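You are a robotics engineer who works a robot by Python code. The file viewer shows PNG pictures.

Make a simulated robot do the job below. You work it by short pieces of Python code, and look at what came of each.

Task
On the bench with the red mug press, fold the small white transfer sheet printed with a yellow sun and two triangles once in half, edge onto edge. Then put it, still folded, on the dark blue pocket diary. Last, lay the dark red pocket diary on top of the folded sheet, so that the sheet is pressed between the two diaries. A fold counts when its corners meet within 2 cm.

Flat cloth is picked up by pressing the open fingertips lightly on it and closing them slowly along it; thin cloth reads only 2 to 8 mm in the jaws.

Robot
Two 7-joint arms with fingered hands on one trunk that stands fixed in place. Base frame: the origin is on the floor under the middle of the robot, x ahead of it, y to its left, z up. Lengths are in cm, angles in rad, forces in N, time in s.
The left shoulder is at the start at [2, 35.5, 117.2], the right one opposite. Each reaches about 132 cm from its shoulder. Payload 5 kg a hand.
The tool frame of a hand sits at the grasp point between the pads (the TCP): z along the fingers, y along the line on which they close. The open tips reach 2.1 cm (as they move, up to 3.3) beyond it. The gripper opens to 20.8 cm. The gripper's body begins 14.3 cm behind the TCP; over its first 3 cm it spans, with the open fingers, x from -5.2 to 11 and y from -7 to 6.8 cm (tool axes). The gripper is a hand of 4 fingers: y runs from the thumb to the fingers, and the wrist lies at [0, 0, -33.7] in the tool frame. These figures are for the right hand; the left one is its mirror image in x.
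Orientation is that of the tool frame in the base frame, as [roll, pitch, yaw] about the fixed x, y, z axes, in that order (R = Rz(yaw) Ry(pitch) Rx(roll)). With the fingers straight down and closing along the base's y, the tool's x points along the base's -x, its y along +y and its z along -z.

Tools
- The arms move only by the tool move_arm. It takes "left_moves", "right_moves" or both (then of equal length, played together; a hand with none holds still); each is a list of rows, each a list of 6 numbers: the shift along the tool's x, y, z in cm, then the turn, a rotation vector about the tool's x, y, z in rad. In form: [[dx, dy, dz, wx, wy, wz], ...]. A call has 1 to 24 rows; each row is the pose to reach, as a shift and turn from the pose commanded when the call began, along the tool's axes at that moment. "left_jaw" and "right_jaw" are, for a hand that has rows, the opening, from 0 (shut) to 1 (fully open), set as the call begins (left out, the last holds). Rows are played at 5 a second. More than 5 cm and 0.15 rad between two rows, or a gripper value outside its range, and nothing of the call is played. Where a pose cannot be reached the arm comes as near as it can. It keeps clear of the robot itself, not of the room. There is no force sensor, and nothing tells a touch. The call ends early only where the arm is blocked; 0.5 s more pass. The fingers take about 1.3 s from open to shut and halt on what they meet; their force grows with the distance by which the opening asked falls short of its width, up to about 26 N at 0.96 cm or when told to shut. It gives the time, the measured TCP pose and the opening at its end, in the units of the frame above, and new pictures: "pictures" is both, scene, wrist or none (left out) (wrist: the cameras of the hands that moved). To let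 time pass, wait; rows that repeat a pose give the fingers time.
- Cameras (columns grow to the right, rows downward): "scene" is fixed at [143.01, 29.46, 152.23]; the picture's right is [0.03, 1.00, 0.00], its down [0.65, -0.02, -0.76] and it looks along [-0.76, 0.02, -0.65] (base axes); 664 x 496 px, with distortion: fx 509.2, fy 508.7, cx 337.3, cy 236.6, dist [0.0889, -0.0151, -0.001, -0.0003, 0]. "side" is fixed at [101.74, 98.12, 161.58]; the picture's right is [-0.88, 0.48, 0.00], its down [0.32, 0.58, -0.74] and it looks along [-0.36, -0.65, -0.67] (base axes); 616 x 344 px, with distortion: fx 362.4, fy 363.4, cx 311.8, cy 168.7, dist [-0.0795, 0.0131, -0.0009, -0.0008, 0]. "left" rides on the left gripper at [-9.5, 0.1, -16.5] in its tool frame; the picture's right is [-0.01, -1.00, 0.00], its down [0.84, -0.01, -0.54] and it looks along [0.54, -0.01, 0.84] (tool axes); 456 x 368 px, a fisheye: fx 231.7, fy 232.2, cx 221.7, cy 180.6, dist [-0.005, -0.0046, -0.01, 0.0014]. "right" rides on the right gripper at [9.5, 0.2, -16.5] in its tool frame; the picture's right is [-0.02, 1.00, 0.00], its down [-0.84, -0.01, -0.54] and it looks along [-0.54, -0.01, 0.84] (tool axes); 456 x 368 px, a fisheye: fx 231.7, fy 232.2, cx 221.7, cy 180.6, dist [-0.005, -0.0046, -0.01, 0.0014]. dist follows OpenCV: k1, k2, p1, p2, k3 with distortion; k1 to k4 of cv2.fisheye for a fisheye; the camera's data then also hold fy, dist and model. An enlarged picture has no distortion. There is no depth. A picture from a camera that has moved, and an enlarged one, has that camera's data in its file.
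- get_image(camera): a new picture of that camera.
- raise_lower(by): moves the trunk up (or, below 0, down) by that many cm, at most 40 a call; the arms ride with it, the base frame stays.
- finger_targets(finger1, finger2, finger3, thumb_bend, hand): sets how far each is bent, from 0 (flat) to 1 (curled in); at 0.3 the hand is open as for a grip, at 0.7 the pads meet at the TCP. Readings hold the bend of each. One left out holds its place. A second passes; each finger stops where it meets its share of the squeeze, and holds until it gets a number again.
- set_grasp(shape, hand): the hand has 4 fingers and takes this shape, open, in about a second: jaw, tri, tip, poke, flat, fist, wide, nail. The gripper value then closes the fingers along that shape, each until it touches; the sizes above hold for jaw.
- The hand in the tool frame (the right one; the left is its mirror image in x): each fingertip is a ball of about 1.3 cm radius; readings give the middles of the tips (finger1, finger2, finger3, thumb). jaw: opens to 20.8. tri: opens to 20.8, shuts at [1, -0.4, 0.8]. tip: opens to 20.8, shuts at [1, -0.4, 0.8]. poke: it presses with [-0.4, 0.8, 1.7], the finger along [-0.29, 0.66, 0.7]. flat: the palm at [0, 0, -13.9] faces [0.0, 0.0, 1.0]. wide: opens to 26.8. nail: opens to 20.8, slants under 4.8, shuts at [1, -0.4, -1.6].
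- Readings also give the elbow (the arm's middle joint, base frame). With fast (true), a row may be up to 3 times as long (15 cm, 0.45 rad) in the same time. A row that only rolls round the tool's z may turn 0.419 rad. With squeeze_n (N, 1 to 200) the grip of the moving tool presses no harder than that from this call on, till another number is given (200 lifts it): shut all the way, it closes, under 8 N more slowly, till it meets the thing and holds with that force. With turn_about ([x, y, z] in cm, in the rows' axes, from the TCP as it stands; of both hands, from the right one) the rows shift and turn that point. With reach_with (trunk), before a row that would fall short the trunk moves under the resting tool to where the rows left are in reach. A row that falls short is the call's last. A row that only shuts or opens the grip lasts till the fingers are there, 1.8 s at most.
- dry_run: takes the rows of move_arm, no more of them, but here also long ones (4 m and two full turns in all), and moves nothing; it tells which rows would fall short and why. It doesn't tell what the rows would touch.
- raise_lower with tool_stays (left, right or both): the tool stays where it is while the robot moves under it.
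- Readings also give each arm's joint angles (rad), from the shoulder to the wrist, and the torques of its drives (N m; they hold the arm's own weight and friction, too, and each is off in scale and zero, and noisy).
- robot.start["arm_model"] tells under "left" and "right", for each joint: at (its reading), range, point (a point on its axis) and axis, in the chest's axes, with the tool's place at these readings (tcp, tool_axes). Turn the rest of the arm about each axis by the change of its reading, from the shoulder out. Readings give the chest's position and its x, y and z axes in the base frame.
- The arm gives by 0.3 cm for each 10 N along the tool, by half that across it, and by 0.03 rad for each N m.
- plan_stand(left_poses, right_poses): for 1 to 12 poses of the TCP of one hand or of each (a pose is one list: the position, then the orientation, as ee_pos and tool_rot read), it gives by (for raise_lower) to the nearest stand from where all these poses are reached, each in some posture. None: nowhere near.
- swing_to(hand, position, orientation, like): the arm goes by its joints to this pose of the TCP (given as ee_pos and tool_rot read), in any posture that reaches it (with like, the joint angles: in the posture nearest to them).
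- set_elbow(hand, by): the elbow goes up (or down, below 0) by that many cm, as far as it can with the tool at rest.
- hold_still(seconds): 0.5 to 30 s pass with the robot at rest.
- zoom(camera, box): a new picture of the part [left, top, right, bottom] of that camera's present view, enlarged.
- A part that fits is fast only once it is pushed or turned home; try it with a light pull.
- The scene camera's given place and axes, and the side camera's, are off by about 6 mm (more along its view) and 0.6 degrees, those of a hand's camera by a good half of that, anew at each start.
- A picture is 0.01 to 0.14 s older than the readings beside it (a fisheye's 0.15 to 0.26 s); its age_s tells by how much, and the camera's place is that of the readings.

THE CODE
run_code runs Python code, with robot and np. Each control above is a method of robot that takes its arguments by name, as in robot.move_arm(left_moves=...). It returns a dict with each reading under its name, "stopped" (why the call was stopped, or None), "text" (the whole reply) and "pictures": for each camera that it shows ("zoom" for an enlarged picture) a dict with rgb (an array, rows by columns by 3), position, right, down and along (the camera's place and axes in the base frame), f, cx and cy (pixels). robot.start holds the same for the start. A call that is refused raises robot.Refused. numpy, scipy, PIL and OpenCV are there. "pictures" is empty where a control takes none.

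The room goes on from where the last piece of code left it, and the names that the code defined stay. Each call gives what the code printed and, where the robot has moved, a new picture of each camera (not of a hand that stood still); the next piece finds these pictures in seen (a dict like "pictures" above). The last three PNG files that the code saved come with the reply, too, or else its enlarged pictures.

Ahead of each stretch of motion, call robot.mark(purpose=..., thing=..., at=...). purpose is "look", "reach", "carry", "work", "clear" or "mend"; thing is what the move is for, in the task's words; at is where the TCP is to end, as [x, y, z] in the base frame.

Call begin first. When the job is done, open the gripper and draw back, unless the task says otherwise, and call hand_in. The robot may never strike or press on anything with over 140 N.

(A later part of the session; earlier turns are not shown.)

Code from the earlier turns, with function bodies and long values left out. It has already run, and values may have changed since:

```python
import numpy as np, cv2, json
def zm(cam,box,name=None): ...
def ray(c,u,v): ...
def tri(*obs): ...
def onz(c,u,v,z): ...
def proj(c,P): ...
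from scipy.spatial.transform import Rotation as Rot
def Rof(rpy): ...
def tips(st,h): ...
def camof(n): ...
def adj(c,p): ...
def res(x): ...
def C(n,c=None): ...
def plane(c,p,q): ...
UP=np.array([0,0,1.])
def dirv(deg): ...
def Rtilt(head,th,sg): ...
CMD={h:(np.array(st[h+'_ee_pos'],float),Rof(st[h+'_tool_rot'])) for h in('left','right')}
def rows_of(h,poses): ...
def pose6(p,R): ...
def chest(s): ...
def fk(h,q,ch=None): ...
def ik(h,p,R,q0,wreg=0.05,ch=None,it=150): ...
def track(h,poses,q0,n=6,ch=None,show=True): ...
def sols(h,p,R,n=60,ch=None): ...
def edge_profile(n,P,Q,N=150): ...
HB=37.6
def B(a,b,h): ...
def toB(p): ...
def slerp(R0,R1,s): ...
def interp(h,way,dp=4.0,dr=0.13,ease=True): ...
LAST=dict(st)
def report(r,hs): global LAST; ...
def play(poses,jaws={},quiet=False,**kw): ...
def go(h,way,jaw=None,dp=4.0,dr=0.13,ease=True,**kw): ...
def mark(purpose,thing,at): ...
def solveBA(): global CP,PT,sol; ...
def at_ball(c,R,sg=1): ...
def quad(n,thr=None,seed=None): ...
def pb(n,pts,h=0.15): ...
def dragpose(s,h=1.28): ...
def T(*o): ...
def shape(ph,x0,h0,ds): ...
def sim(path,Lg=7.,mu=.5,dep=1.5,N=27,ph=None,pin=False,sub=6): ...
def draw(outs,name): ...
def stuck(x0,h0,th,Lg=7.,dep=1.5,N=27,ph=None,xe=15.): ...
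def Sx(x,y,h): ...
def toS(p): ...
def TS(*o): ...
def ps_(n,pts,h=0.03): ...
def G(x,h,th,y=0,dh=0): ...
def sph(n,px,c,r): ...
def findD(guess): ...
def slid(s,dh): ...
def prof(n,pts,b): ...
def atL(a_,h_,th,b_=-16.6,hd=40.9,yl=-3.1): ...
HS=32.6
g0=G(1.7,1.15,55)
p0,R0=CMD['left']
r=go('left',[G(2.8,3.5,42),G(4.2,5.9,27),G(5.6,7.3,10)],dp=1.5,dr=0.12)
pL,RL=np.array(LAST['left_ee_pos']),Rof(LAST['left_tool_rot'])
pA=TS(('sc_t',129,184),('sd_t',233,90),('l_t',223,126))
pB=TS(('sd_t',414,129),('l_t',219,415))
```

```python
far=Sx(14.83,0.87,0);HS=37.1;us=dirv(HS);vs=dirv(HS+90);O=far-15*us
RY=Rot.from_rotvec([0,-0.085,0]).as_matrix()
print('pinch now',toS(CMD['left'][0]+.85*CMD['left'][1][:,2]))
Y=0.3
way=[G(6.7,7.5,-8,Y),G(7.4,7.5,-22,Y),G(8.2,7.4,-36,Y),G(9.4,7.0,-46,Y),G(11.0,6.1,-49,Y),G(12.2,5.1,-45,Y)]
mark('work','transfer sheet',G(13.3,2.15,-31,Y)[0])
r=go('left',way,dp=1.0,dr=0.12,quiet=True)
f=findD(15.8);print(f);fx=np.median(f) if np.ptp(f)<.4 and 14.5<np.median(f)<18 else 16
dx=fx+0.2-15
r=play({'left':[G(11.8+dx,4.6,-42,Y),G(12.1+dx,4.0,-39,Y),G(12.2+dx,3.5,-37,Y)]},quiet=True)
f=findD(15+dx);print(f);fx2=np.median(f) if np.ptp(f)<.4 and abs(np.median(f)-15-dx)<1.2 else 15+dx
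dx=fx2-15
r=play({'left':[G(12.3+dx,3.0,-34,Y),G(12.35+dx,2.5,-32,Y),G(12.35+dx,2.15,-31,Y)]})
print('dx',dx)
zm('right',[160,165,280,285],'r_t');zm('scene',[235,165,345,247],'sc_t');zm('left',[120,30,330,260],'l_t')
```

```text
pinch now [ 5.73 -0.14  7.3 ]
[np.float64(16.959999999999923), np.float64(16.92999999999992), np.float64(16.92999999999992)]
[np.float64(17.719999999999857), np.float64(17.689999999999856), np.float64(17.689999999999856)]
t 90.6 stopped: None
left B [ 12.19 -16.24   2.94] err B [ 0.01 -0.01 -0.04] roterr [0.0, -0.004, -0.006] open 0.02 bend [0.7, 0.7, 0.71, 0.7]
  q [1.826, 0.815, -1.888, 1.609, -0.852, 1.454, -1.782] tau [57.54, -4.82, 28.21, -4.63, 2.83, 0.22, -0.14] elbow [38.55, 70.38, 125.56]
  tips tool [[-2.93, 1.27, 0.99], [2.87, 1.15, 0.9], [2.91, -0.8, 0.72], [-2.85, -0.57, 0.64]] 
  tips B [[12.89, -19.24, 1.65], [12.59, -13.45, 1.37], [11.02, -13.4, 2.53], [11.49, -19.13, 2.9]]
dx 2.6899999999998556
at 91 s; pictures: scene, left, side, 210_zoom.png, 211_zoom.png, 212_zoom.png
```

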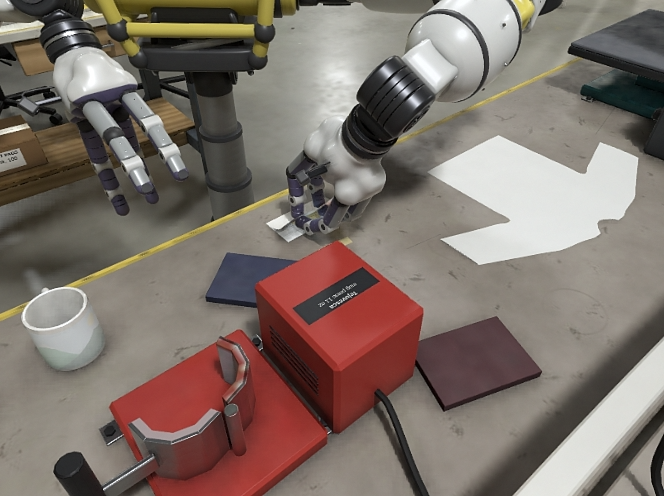

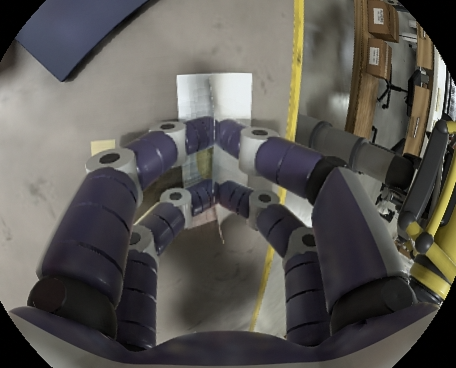

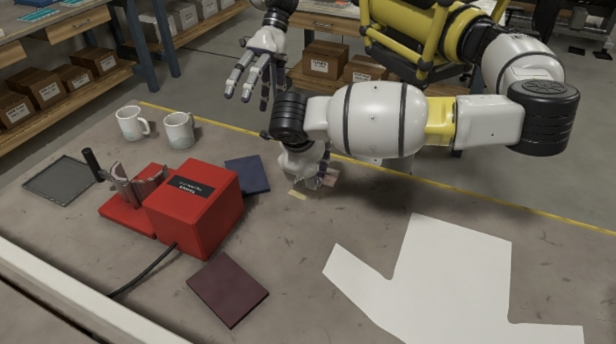

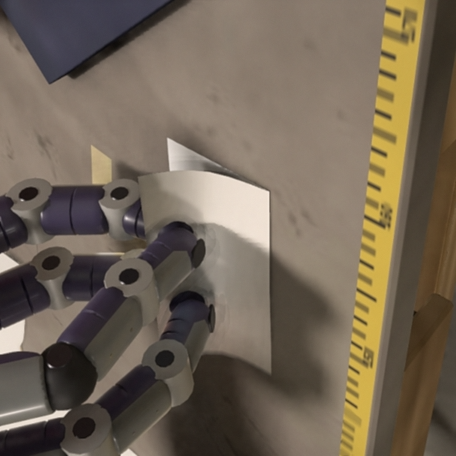

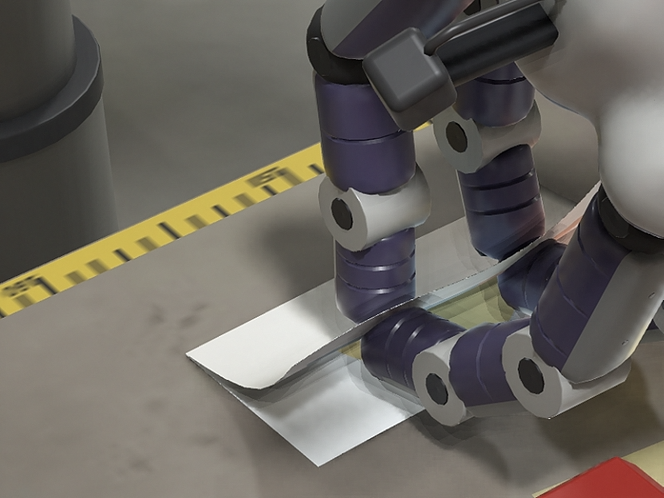

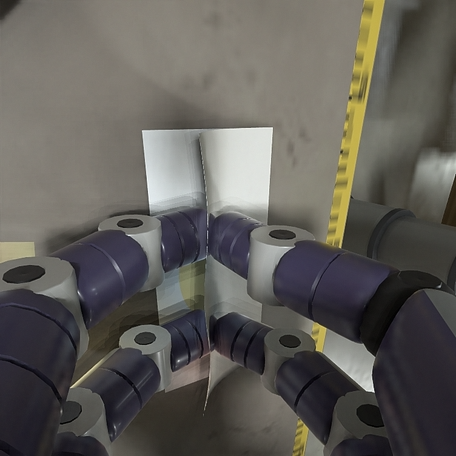

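```python
D_=T(('sc_t',319,467),('r_t',167,137),('l_t',142,130));K_=T(('sc_t',186,355),('r_t',270,191),('l_t',273,127))
pb('r_t',[(271,376)]);pb('l_t',[(161,392)])
def P(a_,b_,h_,th,hd=HB):
    R=Rtilt(hd,th,-1);return B(a_,b_,h_)-0.85*R[:,2],R
for th in(55,62,70):
    print(th,robot.dry_run(right_moves=rows_of('right',[P(-8,-30,6,50),P(-7,-19.5,2.5,th),P(-2,-19.5,.3,th)]))['text'].split('\n')[0])
    track('right',[P(-2,-19.5,.3,th)],LAST['right_joint angles'])
```

```text
[ 14.6  -23.82   0.13] [0.07, 0.05, 0.1]
[  7.24 -23.94   0.11] [0.08, 0.04, 0.11]
r_t (271, 376) [ 6.95 -9.14  0.15]
l_t (161, 392) [14.72 -9.14  0.15]
55 every row is in reach
[ 1.51  0.2  -1.75  2.3  -2.71  1.42  1.59] 0.0 elbow [ 52.56 -42.22 113.65] wrist [ 31.51  -0.34 108.12]
62 every row is in reach
[ 1.79  0.09 -2.04  2.33 -2.84  1.36  2.  ] 0.023 elbow [ 52.28 -36.9  126.44] wrist [ 29.77  -1.69 104.52]
70 right hand would fall short: row 2, 3 (row 2: joint 4, 5 at its end (1 is at the shoulder); short by 4.5 cm and 0.14 rad; another posture of the arm reaches the last pose; with reach_with the robot looks for a place from which the rows are in reach)
[ 2.27 -0.38 -2.41  2.34 -2.84  1.36  2.82] 0.159 elbow [ 39.24 -14.26 145.08] wrist [ 28.21  -2.88 100.12]
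at 91 s; pictures: scene, side
```

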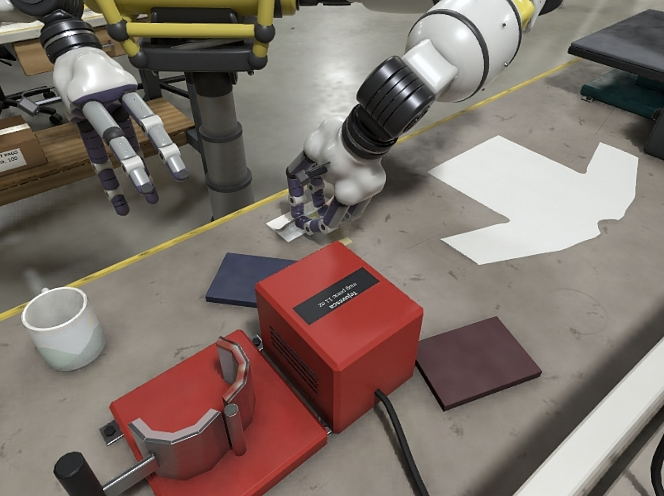

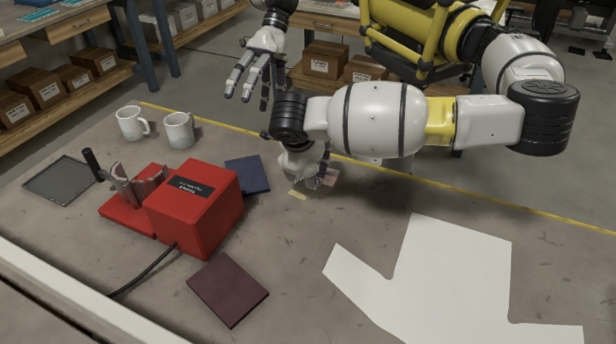

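```python
RP=Rtilt(HB,45,-1);tipP=np.array([0,-8.6,1.8])
def PB(a_,b_,h_): return B(a_,b_,h_)-RP@tipP,RP
way=[PB(2.5,-31,9),PB(4.0,-21.5,4.2),PB(5.2,-20,3.2)]
d=robot.dry_run(right_moves=rows_of('right',way))['text'];print(d)
if d.startswith('every'):
    mark('reach','crease of the transfer sheet',way[-1][0])
    r=go('right',way,jaw=0.7,dp=3.0)
    zm('left',[120,30,400,300],'l_t')
```

```text
every row is in reach
right fingertips at the last pose, as now bent (base frame): [[49.8, 9.5, 77.5], [46.3, 14.1, 77.5], [59.4, 24.2, 94.0], [62.9, 19.6, 94.0]]
t 93.9 stopped: None
right B [ -2.13 -19.9   -1.68] err B [ 0.03  0.1  -0.07] roterr [-0.002, 0.01, -0.001] open 14.53 bend [0.42, 0.42, 0.42, 0.42]
  q [1.539, 0.183, -1.712, 2.211, -2.473, 1.375, 1.506] tau [64.59, -3.08, 22.89, -1.15, -4.24, -0.07, -0.73] elbow [52.84, -41.33, 115.04]
  tips tool [[2.86, 8.47, 0.86], [-2.88, 8.62, 0.83], [-2.88, -8.63, 0.86], [2.87, -8.64, 0.76]] 
  tips B [[-7.54, -22.78, -8.24], [-7.63, -17.04, -8.38], [4.61, -17.02, 3.78], [4.51, -22.77, 3.9]]
at 94 s; pictures: scene, right, side, 220_zoom.png
```

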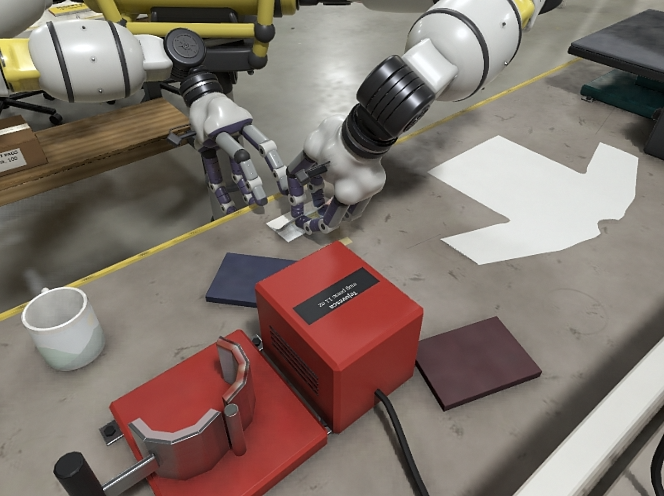

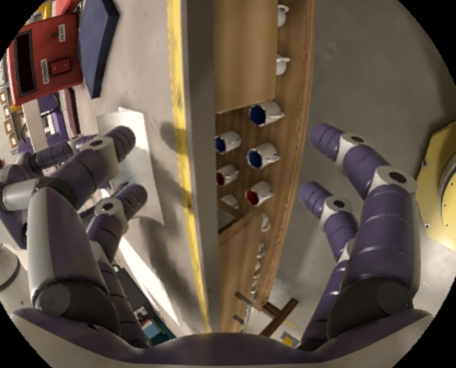

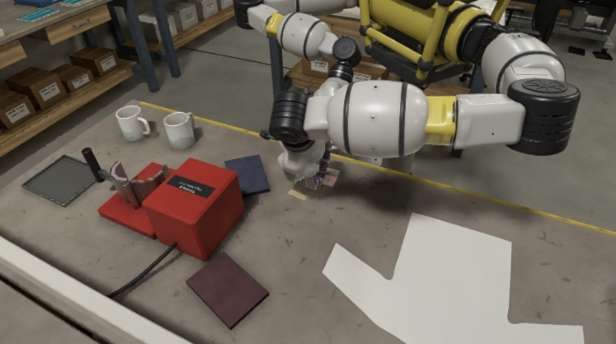

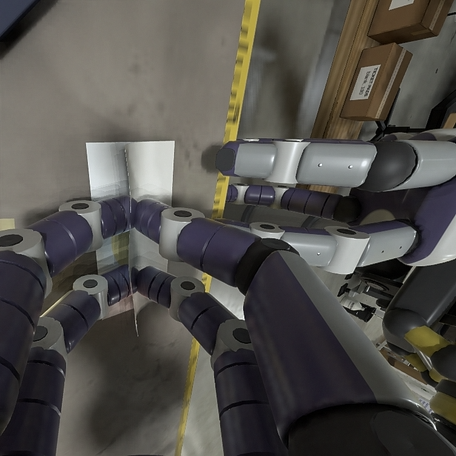

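```python
tipP=np.array([0,-8.63,0.83])
pb('l_t',[(175,141),(87,143)])
for b_ in(-19.9,-16.5,-13.1):
    for a_ in(7.5,7.2):
        print(b_,a_,robot.dry_run(right_moves=rows_of('right',[PB(6.0,b_,2.8),PB(a_,b_,2.2),PB(a_,b_,.9)]))['text'].split('\n')[0])
```

```text
l_t (175, 141) [  7.38 -24.01   0.15]
l_t (87, 143) [ 14.67 -23.86   0.15]
-19.9 7.5 every row is in reach
-19.9 7.2 every row is in reach
-16.5 7.5 every row is in reach
-16.5 7.2 every row is in reach
-13.1 7.5 every row is in reach
-13.1 7.2 every row is in reach
at 94 s; pictures: scene, side
```

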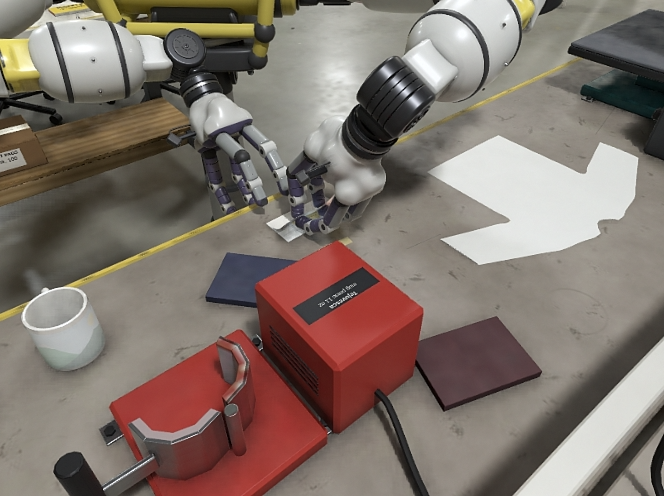

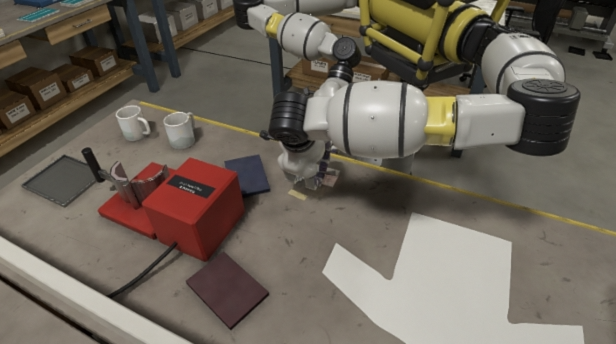

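```python
mark('work','crease of the transfer sheet',PB(7.6,-19.9,.9)[0])
r=play({'right':[PB(6.6,-19.9,2.8),PB(7.6,-19.9,2.1),PB(7.6,-19.9,1.4),PB(7.6,-19.9,.9),PB(7.6,-19.9,.9)]})
zm('left',[150,45,310,205],'l_t');zm('scene',[245,175,335,247],'sc_t')
```

```text
t 95.9 stopped: None
right B [  0.99 -19.95  -4.32] err B [ 0.08 -0.05  0.3 ] roterr [0.013, 0.004, 0.001] open 14.69 bend [0.42, 0.42, 0.41, 0.42]
  q [1.508, 0.168, -1.742, 2.14, -2.525, 1.319, 1.489] tau [59.16, -6.81, 19.41, 0.61, -1.68, -0.24, -0.87] elbow [52.7, -40.4, 113.39]
  tips tool [[2.86, 8.57, 0.84], [-2.88, 8.62, 0.83], [-2.84, -8.71, 0.76], [2.91, -8.85, 0.83]] 
  tips B [[-4.4, -22.81, -11.04], [-4.42, -17.07, -11.08], [7.62, -17.12, 1.38], [7.75, -22.87, 1.45]]
at 96 s; pictures: scene, right, side, 230_zoom.png, 231_zoom.png
```

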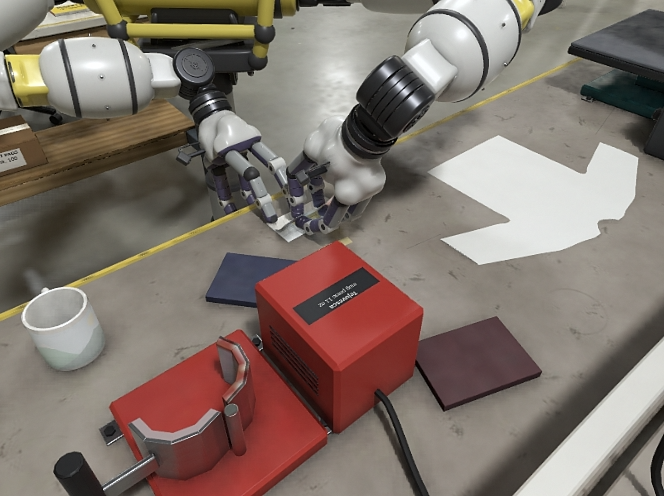

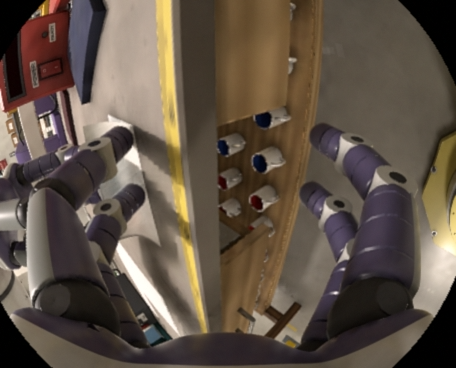

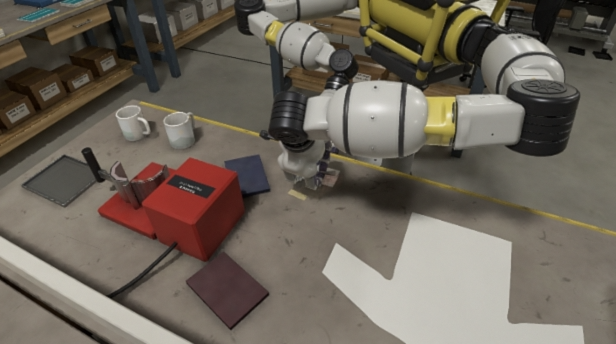

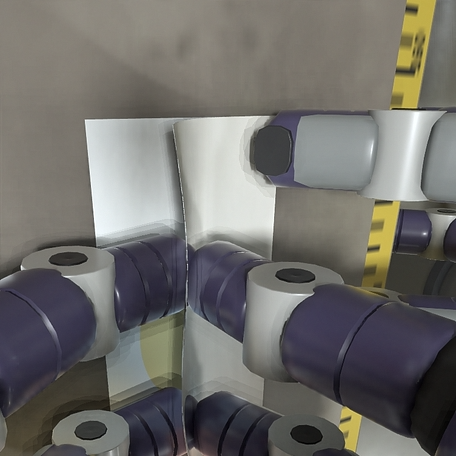

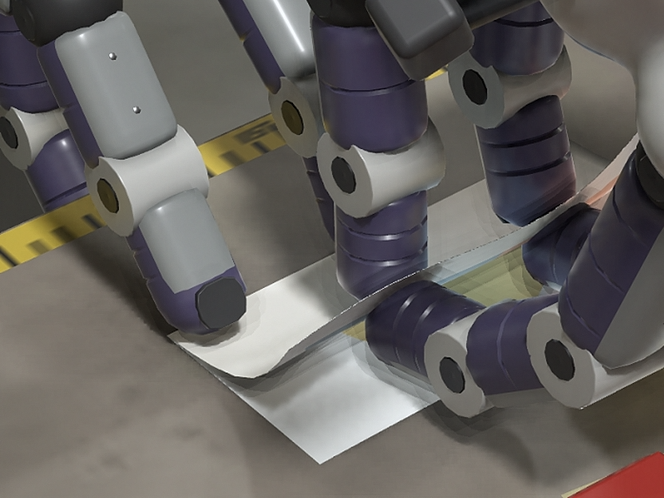

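```python
mark('work','crease of the transfer sheet',PB(7.5,-13.1,.9)[0])
ps=[];b0=-19.9
for b_ in(-17.6,-15.3,-13.1):
    ps+=[PB(7.5,b0,1.9),PB(7.45,(b0+b_)/2,2.15),PB(7.5,b_,1.9),PB(7.5,b_,1.3),PB(7.5,b_,.85),PB(7.5,b_,.85)];b0=b_
ps+=[PB(7.4,b0,1.9),PB(6.3,b0-.3,2.9),PB(4.3,b0-1,3.6)]
r=play({'right':ps})
zm('left',[120,30,330,260],'l_t');zm('scene',[245,175,335,247],'sc_t')
```

```text
t 100.6 stopped: None
right B [ -2.29 -14.17  -1.99] err B [ 0.1  -0.07 -0.07] roterr [0.004, -0.0, -0.0] open 14.61 bend [0.42, 0.42, 0.42, 0.42]
  q [1.52, 0.066, -1.712, 2.185, -2.491, 1.44, 1.564] tau [61.65, -3.98, 23.07, 0.16, -4.55, 0.28, -0.63] elbow [53.11, -35.45, 114.27]
  tips tool [[2.86, 8.57, 0.84], [-2.88, 8.62, 0.83], [-2.9, -8.63, 0.85], [3.03, -8.58, 0.77]] 
  tips B [[-7.72, -17.04, -8.67], [-7.77, -11.3, -8.7], [4.39, -11.27, 3.54], [4.3, -17.2, 3.56]]
at 101 s; pictures: scene, right, side, 234_zoom.png, 235_zoom.png
```

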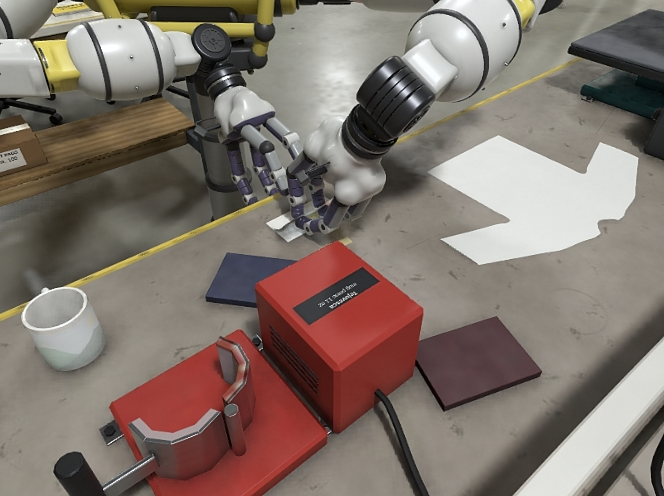

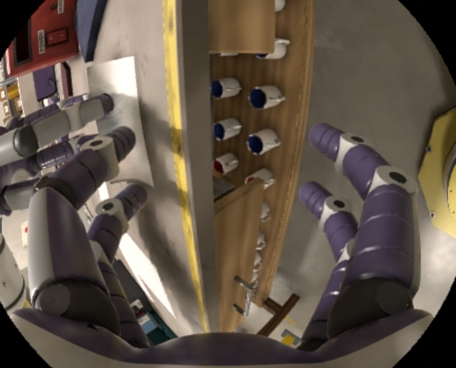

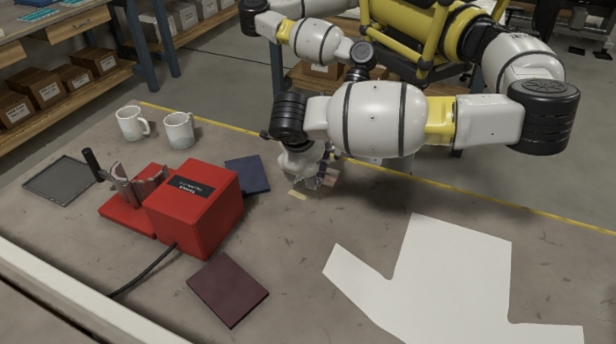

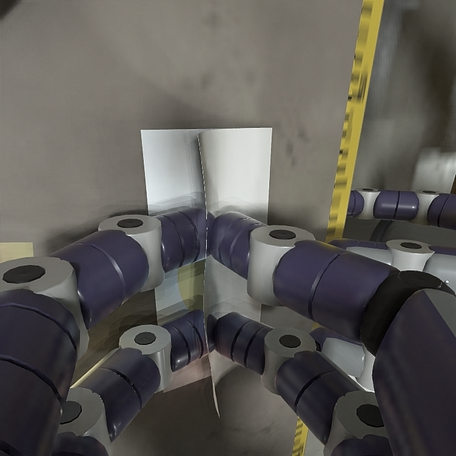

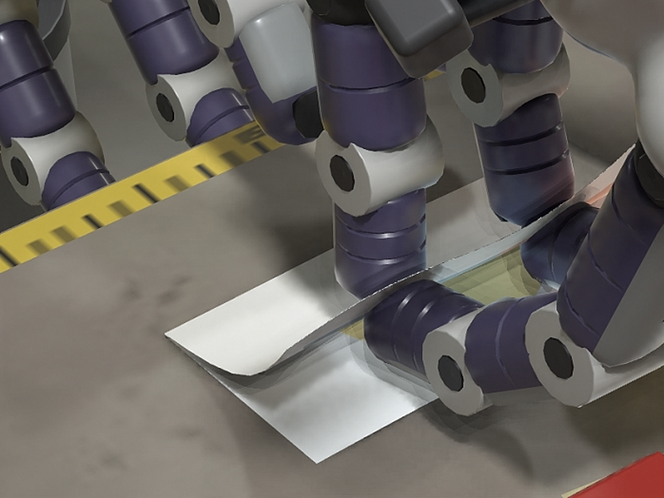

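```python
pb('l_t',[(272,127),(141,129)]);pb('sc_t',[(164,334),(316,463)])
K0=B(7.25,-16.5,.1);K1=B(-2.15,-18,0.1);dang=np.radians(0)
pc,Rc=CMD['left']
def GB(s,a_,h_,th):   # pose by the near balls' centre
    R=Rtilt(HS+4.9*s,th,1)@Rot.from_rotvec([0,-0.085*(1-s),0]).as_matrix()
    return B(a_,-17.75,h_)-R@np.array([0,-.68,.68]),R
print('near ball now',toB(pc+Rc@np.array([0,-.68,.68])))
wayL=[slid(0,.35),slid(.7,.4),GB(.15,2.3,2.9,-26),GB(.5,1.8,2.3,-10),GB(.85,1.65,1.95,3),GB(1,1.6,1.7,10)]
PL=[slid(0,.3)]+[slid(s,.4) for s in(.06,.18,.34,.52,.7,.85)]+[GB(.1,2.35,2.95,-28),GB(.25,2.0,2.7,-21),GB(.42,1.85,2.45,-14),GB(.6,1.75,2.2,-7),GB(.77,1.68,2.0,0),GB(.92,1.62,1.82,6),GB(1,1.6,1.7,10)]
PR=interp('right',[P(-7,-18.5,-1,50),P(-9,-22,-.3,54)],dp=1.6,dr=.05);print(len(PL),len(PR))
PR=PR+[PR[-1]]*(len(PL)-len(PR))
d=robot.dry_run(left_moves=rows_of('left',PL),right_moves=rows_of('right',PR))['text'];print(d)
```

```text
l_t (272, 127) [  7.22 -23.94   0.15]
l_t (141, 129) [ 14.52 -23.83   0.15]
sc_t (164, 334) [  7.08 -23.88   0.15]
sc_t (316, 463) [ 14.48 -23.81   0.15]
near ball now [ 11.25 -16.28   2.75]
14 8
every row is in reach
left fingertips at the last pose, as now bent (base frame): [[59.2, 19.7, 89.7], [55.1, 23.9, 89.8], [53.7, 22.6, 89.7], [57.7, 18.6, 89.7]]
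right fingertips at the last pose, as now bent (base frame): [[47.7, 5.3, 80.7], [44.2, 9.9, 80.7], [52.2, 16.1, 94.6], [55.7, 11.4, 94.6]]
at 102 s; pictures: scene, side
```

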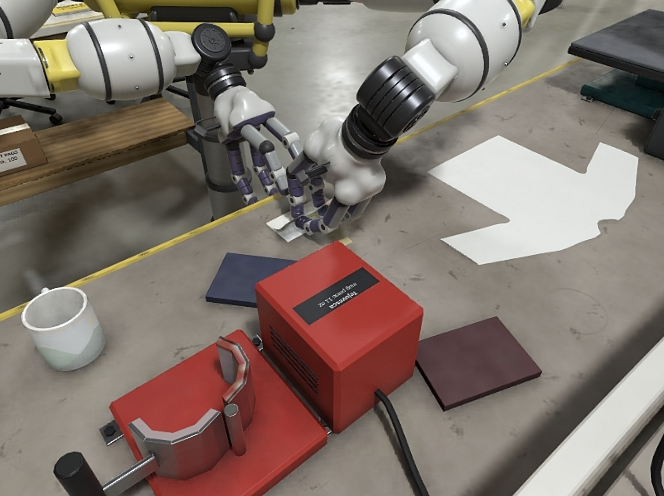

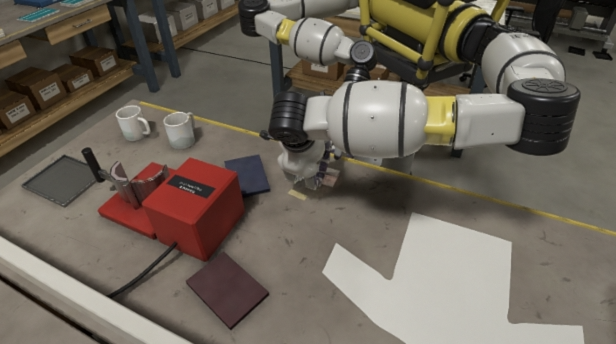

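```python
mark('carry','folded transfer sheet',PL[-1][0])
r=play({'left':PL,'right':PR},{'right':0.22})
zm('right',[130,60,290,220],'r_t');zm('scene',[220,155,330,237],'sc_t');zm('left',[120,30,330,260],'l_t')
```

```text
t 105.1 stopped: None
left B [  2.03 -17.68   2.77] err B [-0.12  0.02  0.28] roterr [-0.004, -0.012, -0.002] open 0.02 bend [0.7, 0.71, 0.71, 0.7]
  q [2.136, 0.572, -2.046, 2.152, -1.401, 1.297, -0.951] tau [44.3, -3.95, 20.26, -7.69, -0.61, 0.71, -0.06] elbow [40.57, 60.33, 139.6]
  tips tool [[-2.9, 1.2, 0.94], [2.89, 0.97, 0.89], [2.86, -0.9, 0.77], [-2.84, -0.57, 0.79]] 
  tips B [[3.59, -20.48, 2.09], [2.92, -14.73, 2.03], [1.06, -14.9, 1.82], [1.83, -20.56, 1.93]]
right B [ -9.75 -21.88   0.23] err B [-0.06  0.12  0.03] roterr [-0.001, 0.0, -0.001] open 4.61 bend [0.61, 0.61, 0.61, 0.61]
  q [1.52, 0.286, -1.787, 2.459, -2.73, 1.48, 1.634] tau [58.04, -3.15, 20.89, 1.67, -4.95, 0.69, -0.83] elbow [51.93, -46.36, 113.71]
  tips tool [[2.93, 3.51, 0.93], [-2.82, 3.51, 0.89], [-2.91, -3.47, 0.8], [2.98, -3.54, 0.84]] 
  tips B [[-11.06, -24.82, -3.15], [-11.1, -19.07, -3.13], [-7.06, -18.97, 2.56], [-6.99, -24.86, 2.6]]
at 105 s; pictures: scene, right, left, side, 240_zoom.png, 241_zoom.png, 242_zoom.png
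```

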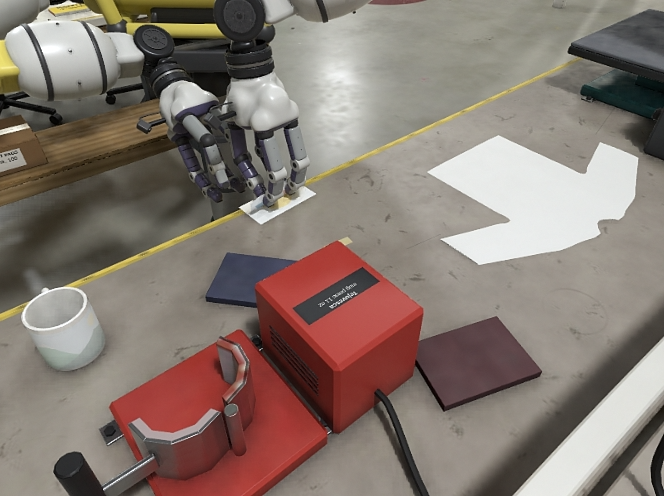

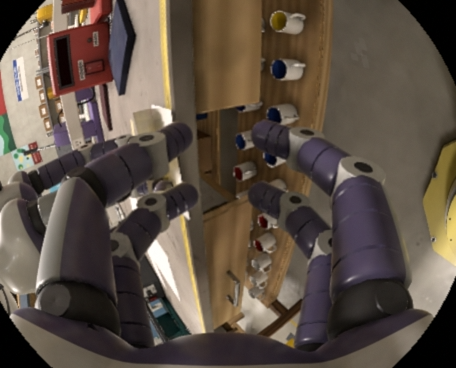

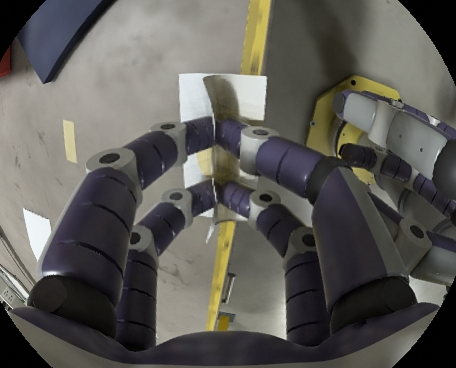

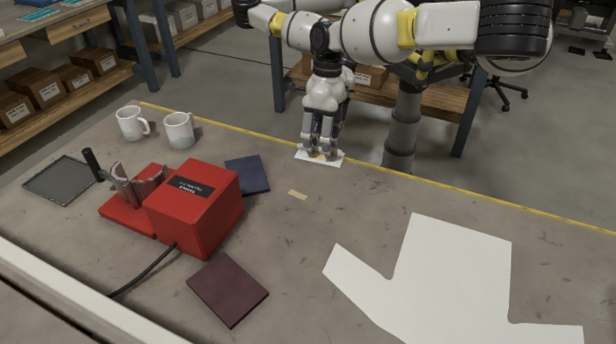

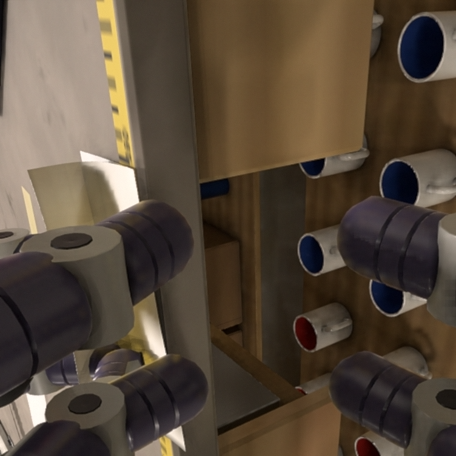

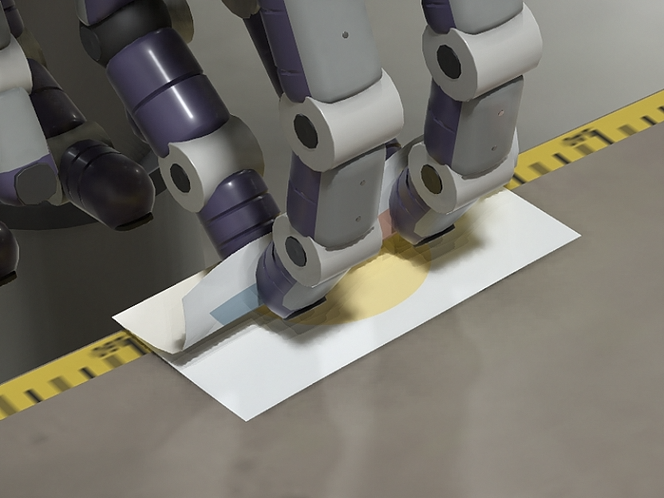

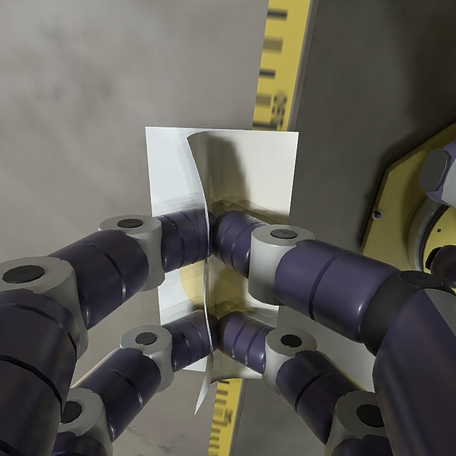

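```python
K_=T(('sc_t',112,318),('l_t',298,132));D_=T(('sc_t',246,421),('l_t',145,127));pb('sc_t',[(581,237),(112,318),(246,421)]);A_=T(('sc_t',182,300),('l_t',187,138),('r_t',27,170))
```

```text
[ -0.33 -25.46   0.55] [0.02, 0.02]
[  6.85 -24.82   0.21] [0.03, 0.03]
sc_t (581, 237) [ 5.63 -9.96  0.15]
sc_t (112, 318) [ -0.83 -25.24   0.15]
sc_t (246, 421) [  6.78 -24.81   0.15]
[  3.93 -25.03   3.53] [0.03, 0.03, 0.03]
at 105 s; pictures: none, as the robot has not moved
```

```python
K0=B(1.45,-17.75,.1);K1=B(0.28,-17.75,0.1);dang=np.radians(-4.7)
pc,Rc=CMD['left']
mark('work','folded transfer sheet',slid(1,.08)[0])
r=play({'left':[slid(0,.55),slid(.4,.6),slid(.85,.6),slid(1,.4),slid(1,.05)]})
mark('clear','folded transfer sheet',CMD['left'][0]+UP*1)
r=robot.finger_targets(finger1=0.47,finger2=0.47,finger3=0.715,thumb_bend=0.72,hand='left');report(r,['left'])
r=robot.hold_still(seconds=0.6);report(r,['left'])
zm('right',[130,80,230,180],'r_t');zm('scene',[220,155,330,237],'sc_t');zm('left',[120,30,330,260],'l_t')
```

```text
t 106.5 stopped: None
left B [  1.05 -17.84   2.81] err B [ 0.07 -0.08  0.27] roterr [0.002, -0.01, -0.004] open 0.02 bend [0.7, 0.71, 0.71, 0.7]
  q [2.135, 0.571, -2.039, 2.171, -1.407, 1.285, -1.007] tau [44.9, -4.53, 21.15, -5.5, -0.67, -0.03, -0.05] elbow [40.62, 60.29, 139.83]
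  tips tool [[-2.9, 1.2, 0.94], [2.89, 0.97, 0.89], [2.86, -0.9, 0.77], [-2.79, -0.62, 0.75]] 
  tips B [[2.38, -20.75, 2.12], [2.17, -14.96, 2.07], [0.3, -14.99, 1.87], [0.56, -20.64, 2.0]]
t 107.7 stopped: None
left B [  1.   -17.81   2.61] err B [ 0.01 -0.05  0.07] roterr [0.008, 0.002, -0.006] open 2.63 bend [0.61, 0.62, 0.71, 0.72]
  q [2.131, 0.565, -2.04, 2.164, -1.396, 1.29, -1.011] tau [45.54, -4.37, 22.69, -8.13, -0.13, 0.74, 0.01] elbow [40.77, 59.91, 139.54]
  tips tool [[-2.92, 3.45, 1.02], [2.91, 3.41, 1.02], [2.91, -1.04, 0.61], [-2.88, -0.52, 0.5]] 
  tips B [[4.57, -20.73, 2.17], [4.52, -14.9, 2.17], [0.07, -14.9, 1.84], [0.57, -20.69, 2.03]]
t 108.4 stopped: None
left B [  1.   -17.82   2.62] err B [ 0.02 -0.05  0.08] roterr [0.009, 0.001, -0.007] open 4.88 bend [0.53, 0.53, 0.71, 0.72]
  q [2.131, 0.567, -2.04, 2.162, -1.395, 1.29, -1.012] tau [46.02, -4.82, 21.77, -6.56, 0.1, 0.57, -0.14] elbow [40.77, 59.91, 139.54]
  tips tool [[-3.02, 5.73, 0.99], [2.9, 5.62, 1.01], [2.91, -1.04, 0.61], [-2.88, -0.52, 0.5]] 
  tips B [[6.82, -20.83, 2.59], [6.71, -14.91, 2.55], [0.07, -14.91, 1.85], [0.58, -20.7, 2.04]]
at 108 s; pictures: scene, left, side, 247_zoom.png, 248_zoom.png, 249_zoom.png
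```

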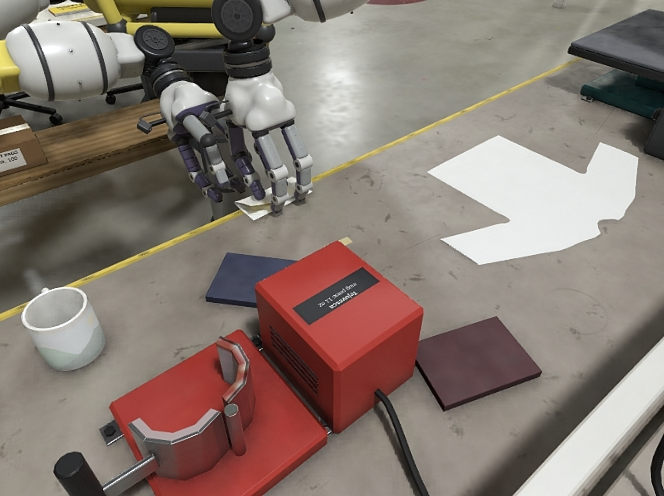

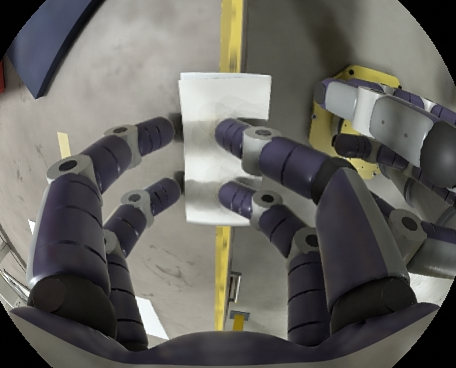

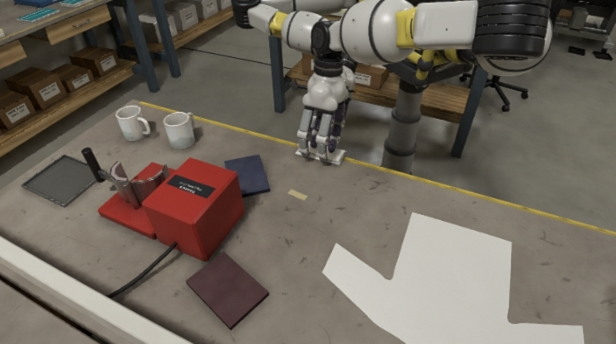

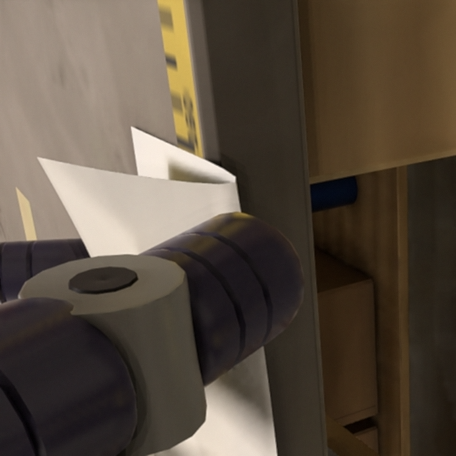

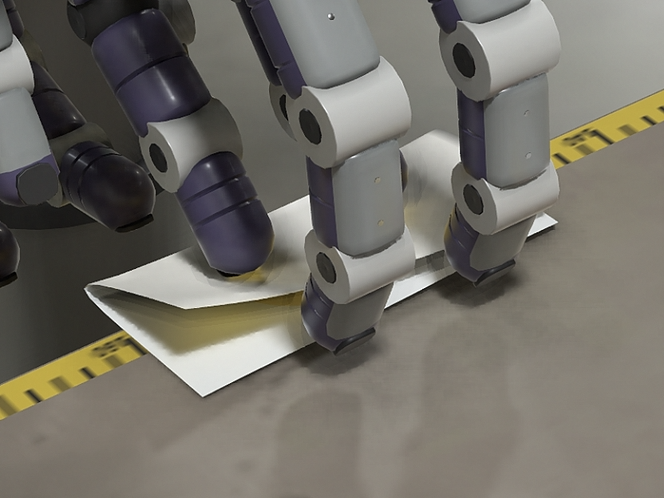

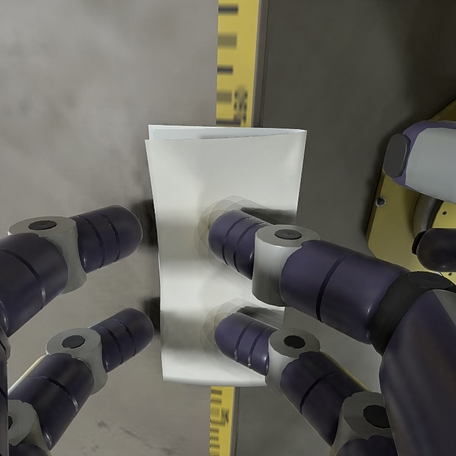

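```python
K_=T(('sc_t',84,288),('l_t',308,131),('r_t',237,178));D_=T(('sc_t',202,398),('l_t',148,124),('r_t',132,126));A_=T(('sc_t',185,309),('l_t',145,139),('r_t',37,157));pb('sc_t',[(557,222)])
zm('side',[288,138,356,176],'sd_t');zm('scene',[228,185,284,227],'sc_f');zm('left',[175,170,275,240],'l_e')
```

```text
[ -2.45 -25.4    0.46] [0.11, 0.02, 0.1]
[  4.92 -25.34   0.2 ] [0.04, 0.05, 0.03]
[  4.06 -25.1    3.26] [0.06, 0.06, 0.02]
sc_t (557, 222) [  4.37 -10.06   0.15]
at 108 s; pictures: 251_zoom.png, 252_zoom.png, 253_zoom.png
```

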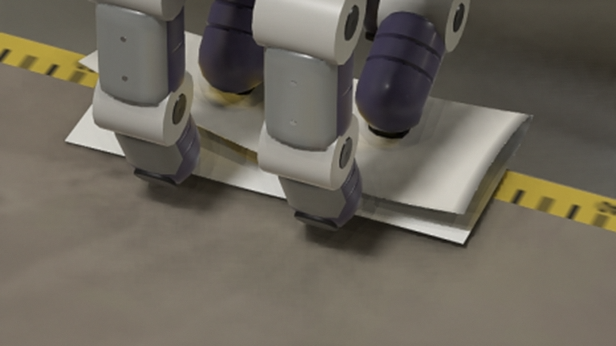

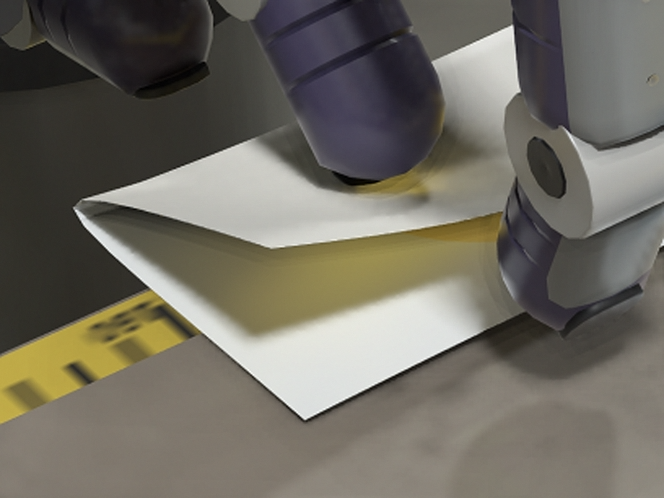

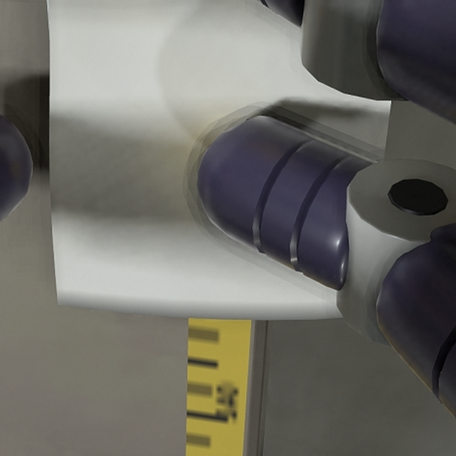

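```python
pc,Rc=CMD['left']
mark('clear','folded transfer sheet',pc+UP*1.2)
r=play({'left':[(pc+UP*h_,Rc) for h_ in(.3,.7,1.05,1.2)]})
zm('scene',[225,175,325,240],'sc_t');zm('side',[288,132,356,176],'sd_t');zm('left',[140,50,320,240],'l_t')
```

```text
t 109.7 stopped: None
left B [  1.04 -17.79   3.7 ] err B [ 0.05 -0.03 -0.04] roterr [-0.0, 0.0, -0.002] open 6.4 bend [0.47, 0.47, 0.71, 0.72]
  q [2.143, 0.569, -2.03, 2.166, -1.386, 1.304, -1.018] tau [47.27, -4.5, 22.87, -9.89, -0.91, 0.38, 0.27] elbow [40.6, 60.1, 139.71]
  tips tool [[-2.94, 7.18, 0.88], [2.86, 7.27, 0.94], [2.91, -1.04, 0.61], [-2.9, -0.69, 0.64]] 
  tips B [[8.25, -20.75, 4.08], [8.37, -14.95, 4.04], [0.13, -14.88, 2.92], [0.46, -20.69, 2.95]]
at 110 s; pictures: scene, left, side, 255_zoom.png, 256_zoom.png, 257_zoom.png
```

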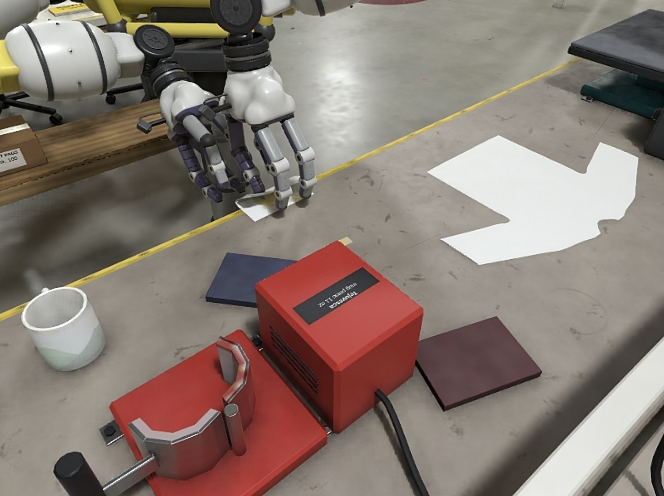

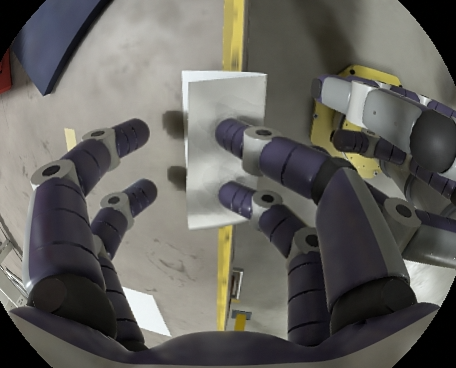

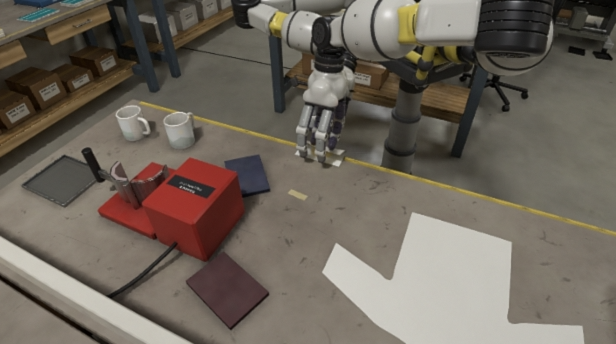

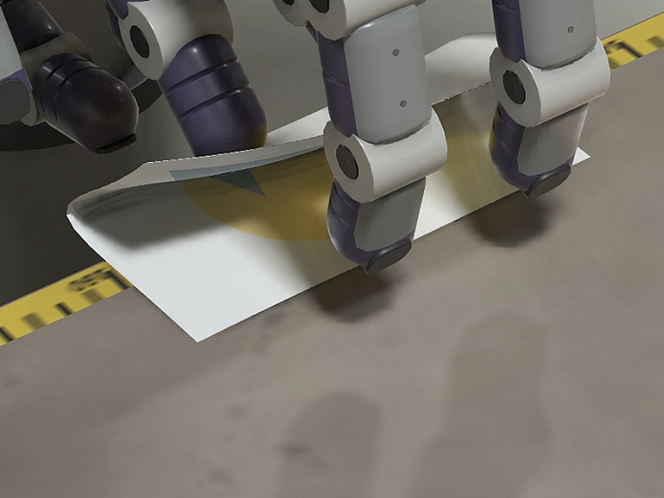

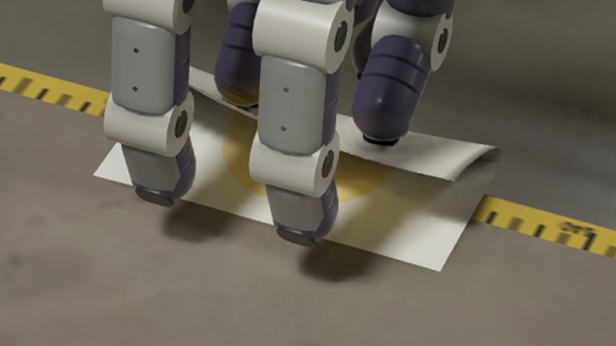

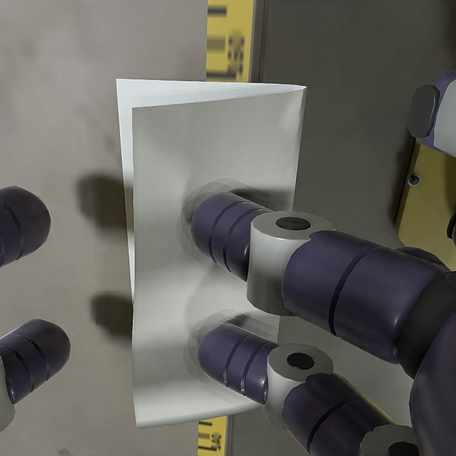

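```python
pc,Rc=CMD['left']
PL=[(pc-UP*h_,Rc) for h_ in(.4,.9,1.25,1.35)]
PR=interp('right',[P(-7,-27.1,0.5,57),P(-3.5,-27.1,0.55,58),P(-1.45,-27.1,0.5,58)],dp=1.7,dr=.05)
PL=PL+[PL[-1]]*(len(PR)-len(PL))
d=robot.dry_run(left_moves=rows_of('left',PL),right_moves=rows_of('right',PR))['text'];print(d)
if d.startswith('every'):
    mark('reach','crease of the transfer sheet',PR[-1][0])
    n=len(PR)-2
    r=play({'left':PL[:n],'right':PR[:n]})
    zm('scene',[205,150,325,240],'sc_t');zm('left',[140,20,340,220],'l_t');zm('right',[120,110,300,290],'r_t')
```

```text
every row is in reach
left fingertips at the last pose, as now bent (base frame): [[62.8, 22.2, 90.8], [59.3, 26.9, 90.8], [52.8, 21.9, 89.6], [56.5, 17.5, 89.7]]
right fingertips at the last pose, as now bent (base frame): [[59.3, 7.9, 85.5], [55.8, 12.5, 85.5], [58.8, 14.8, 91.6], [62.3, 10.0, 91.5]]
t 111.4 stopped: None
left B [  1.1  -17.88   2.51] err B [ 0.12 -0.12  0.12] roterr [-0.0, 0.0, -0.002] open 6.41 bend [0.47, 0.47, 0.71, 0.72]
  q [2.128, 0.562, -2.044, 2.168, -1.41, 1.288, -1.005] tau [47.53, -1.6, 23.68, -9.54, -0.59, 0.19, -0.15] elbow [41.11, 59.92, 139.68]
  tips tool [[-2.94, 7.18, 0.88], [2.86, 7.27, 0.94], [2.91, -1.04, 0.61], [-2.9, -0.69, 0.64]] 
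  tips B [[8.32, -20.85, 2.89], [8.44, -15.05, 2.85], [0.2, -14.97, 1.73], [0.53, -20.78, 1.76]]
right B [ -4.47 -27.03   0.98] err B [-0.    0.07 -0.02] roterr [-0.006, 0.002, -0.004] open 4.61 bend [0.61, 0.61, 0.61, 0.61]
  q [1.531, 0.386, -1.806, 2.379, -2.803, 1.316, 1.576] tau [61.33, -3.43, 22.62, 2.73, -5.24, 0.16, -0.83] elbow [50.46, -51.43, 114.52]
  tips tool [[2.93, 3.51, 0.93], [-2.82, 3.51, 0.89], [-2.96, -3.59, 0.8], [2.98, -3.54, 0.84]] 
  tips B [[-5.56, -29.98, -2.47], [-5.6, -24.23, -2.47], [-1.87, -24.06, 3.57], [-1.86, -30.0, 3.53]]
at 111 s; pictures: scene, right, left, side, 261_zoom.png, 262_zoom.png, 263_zoom.png
```

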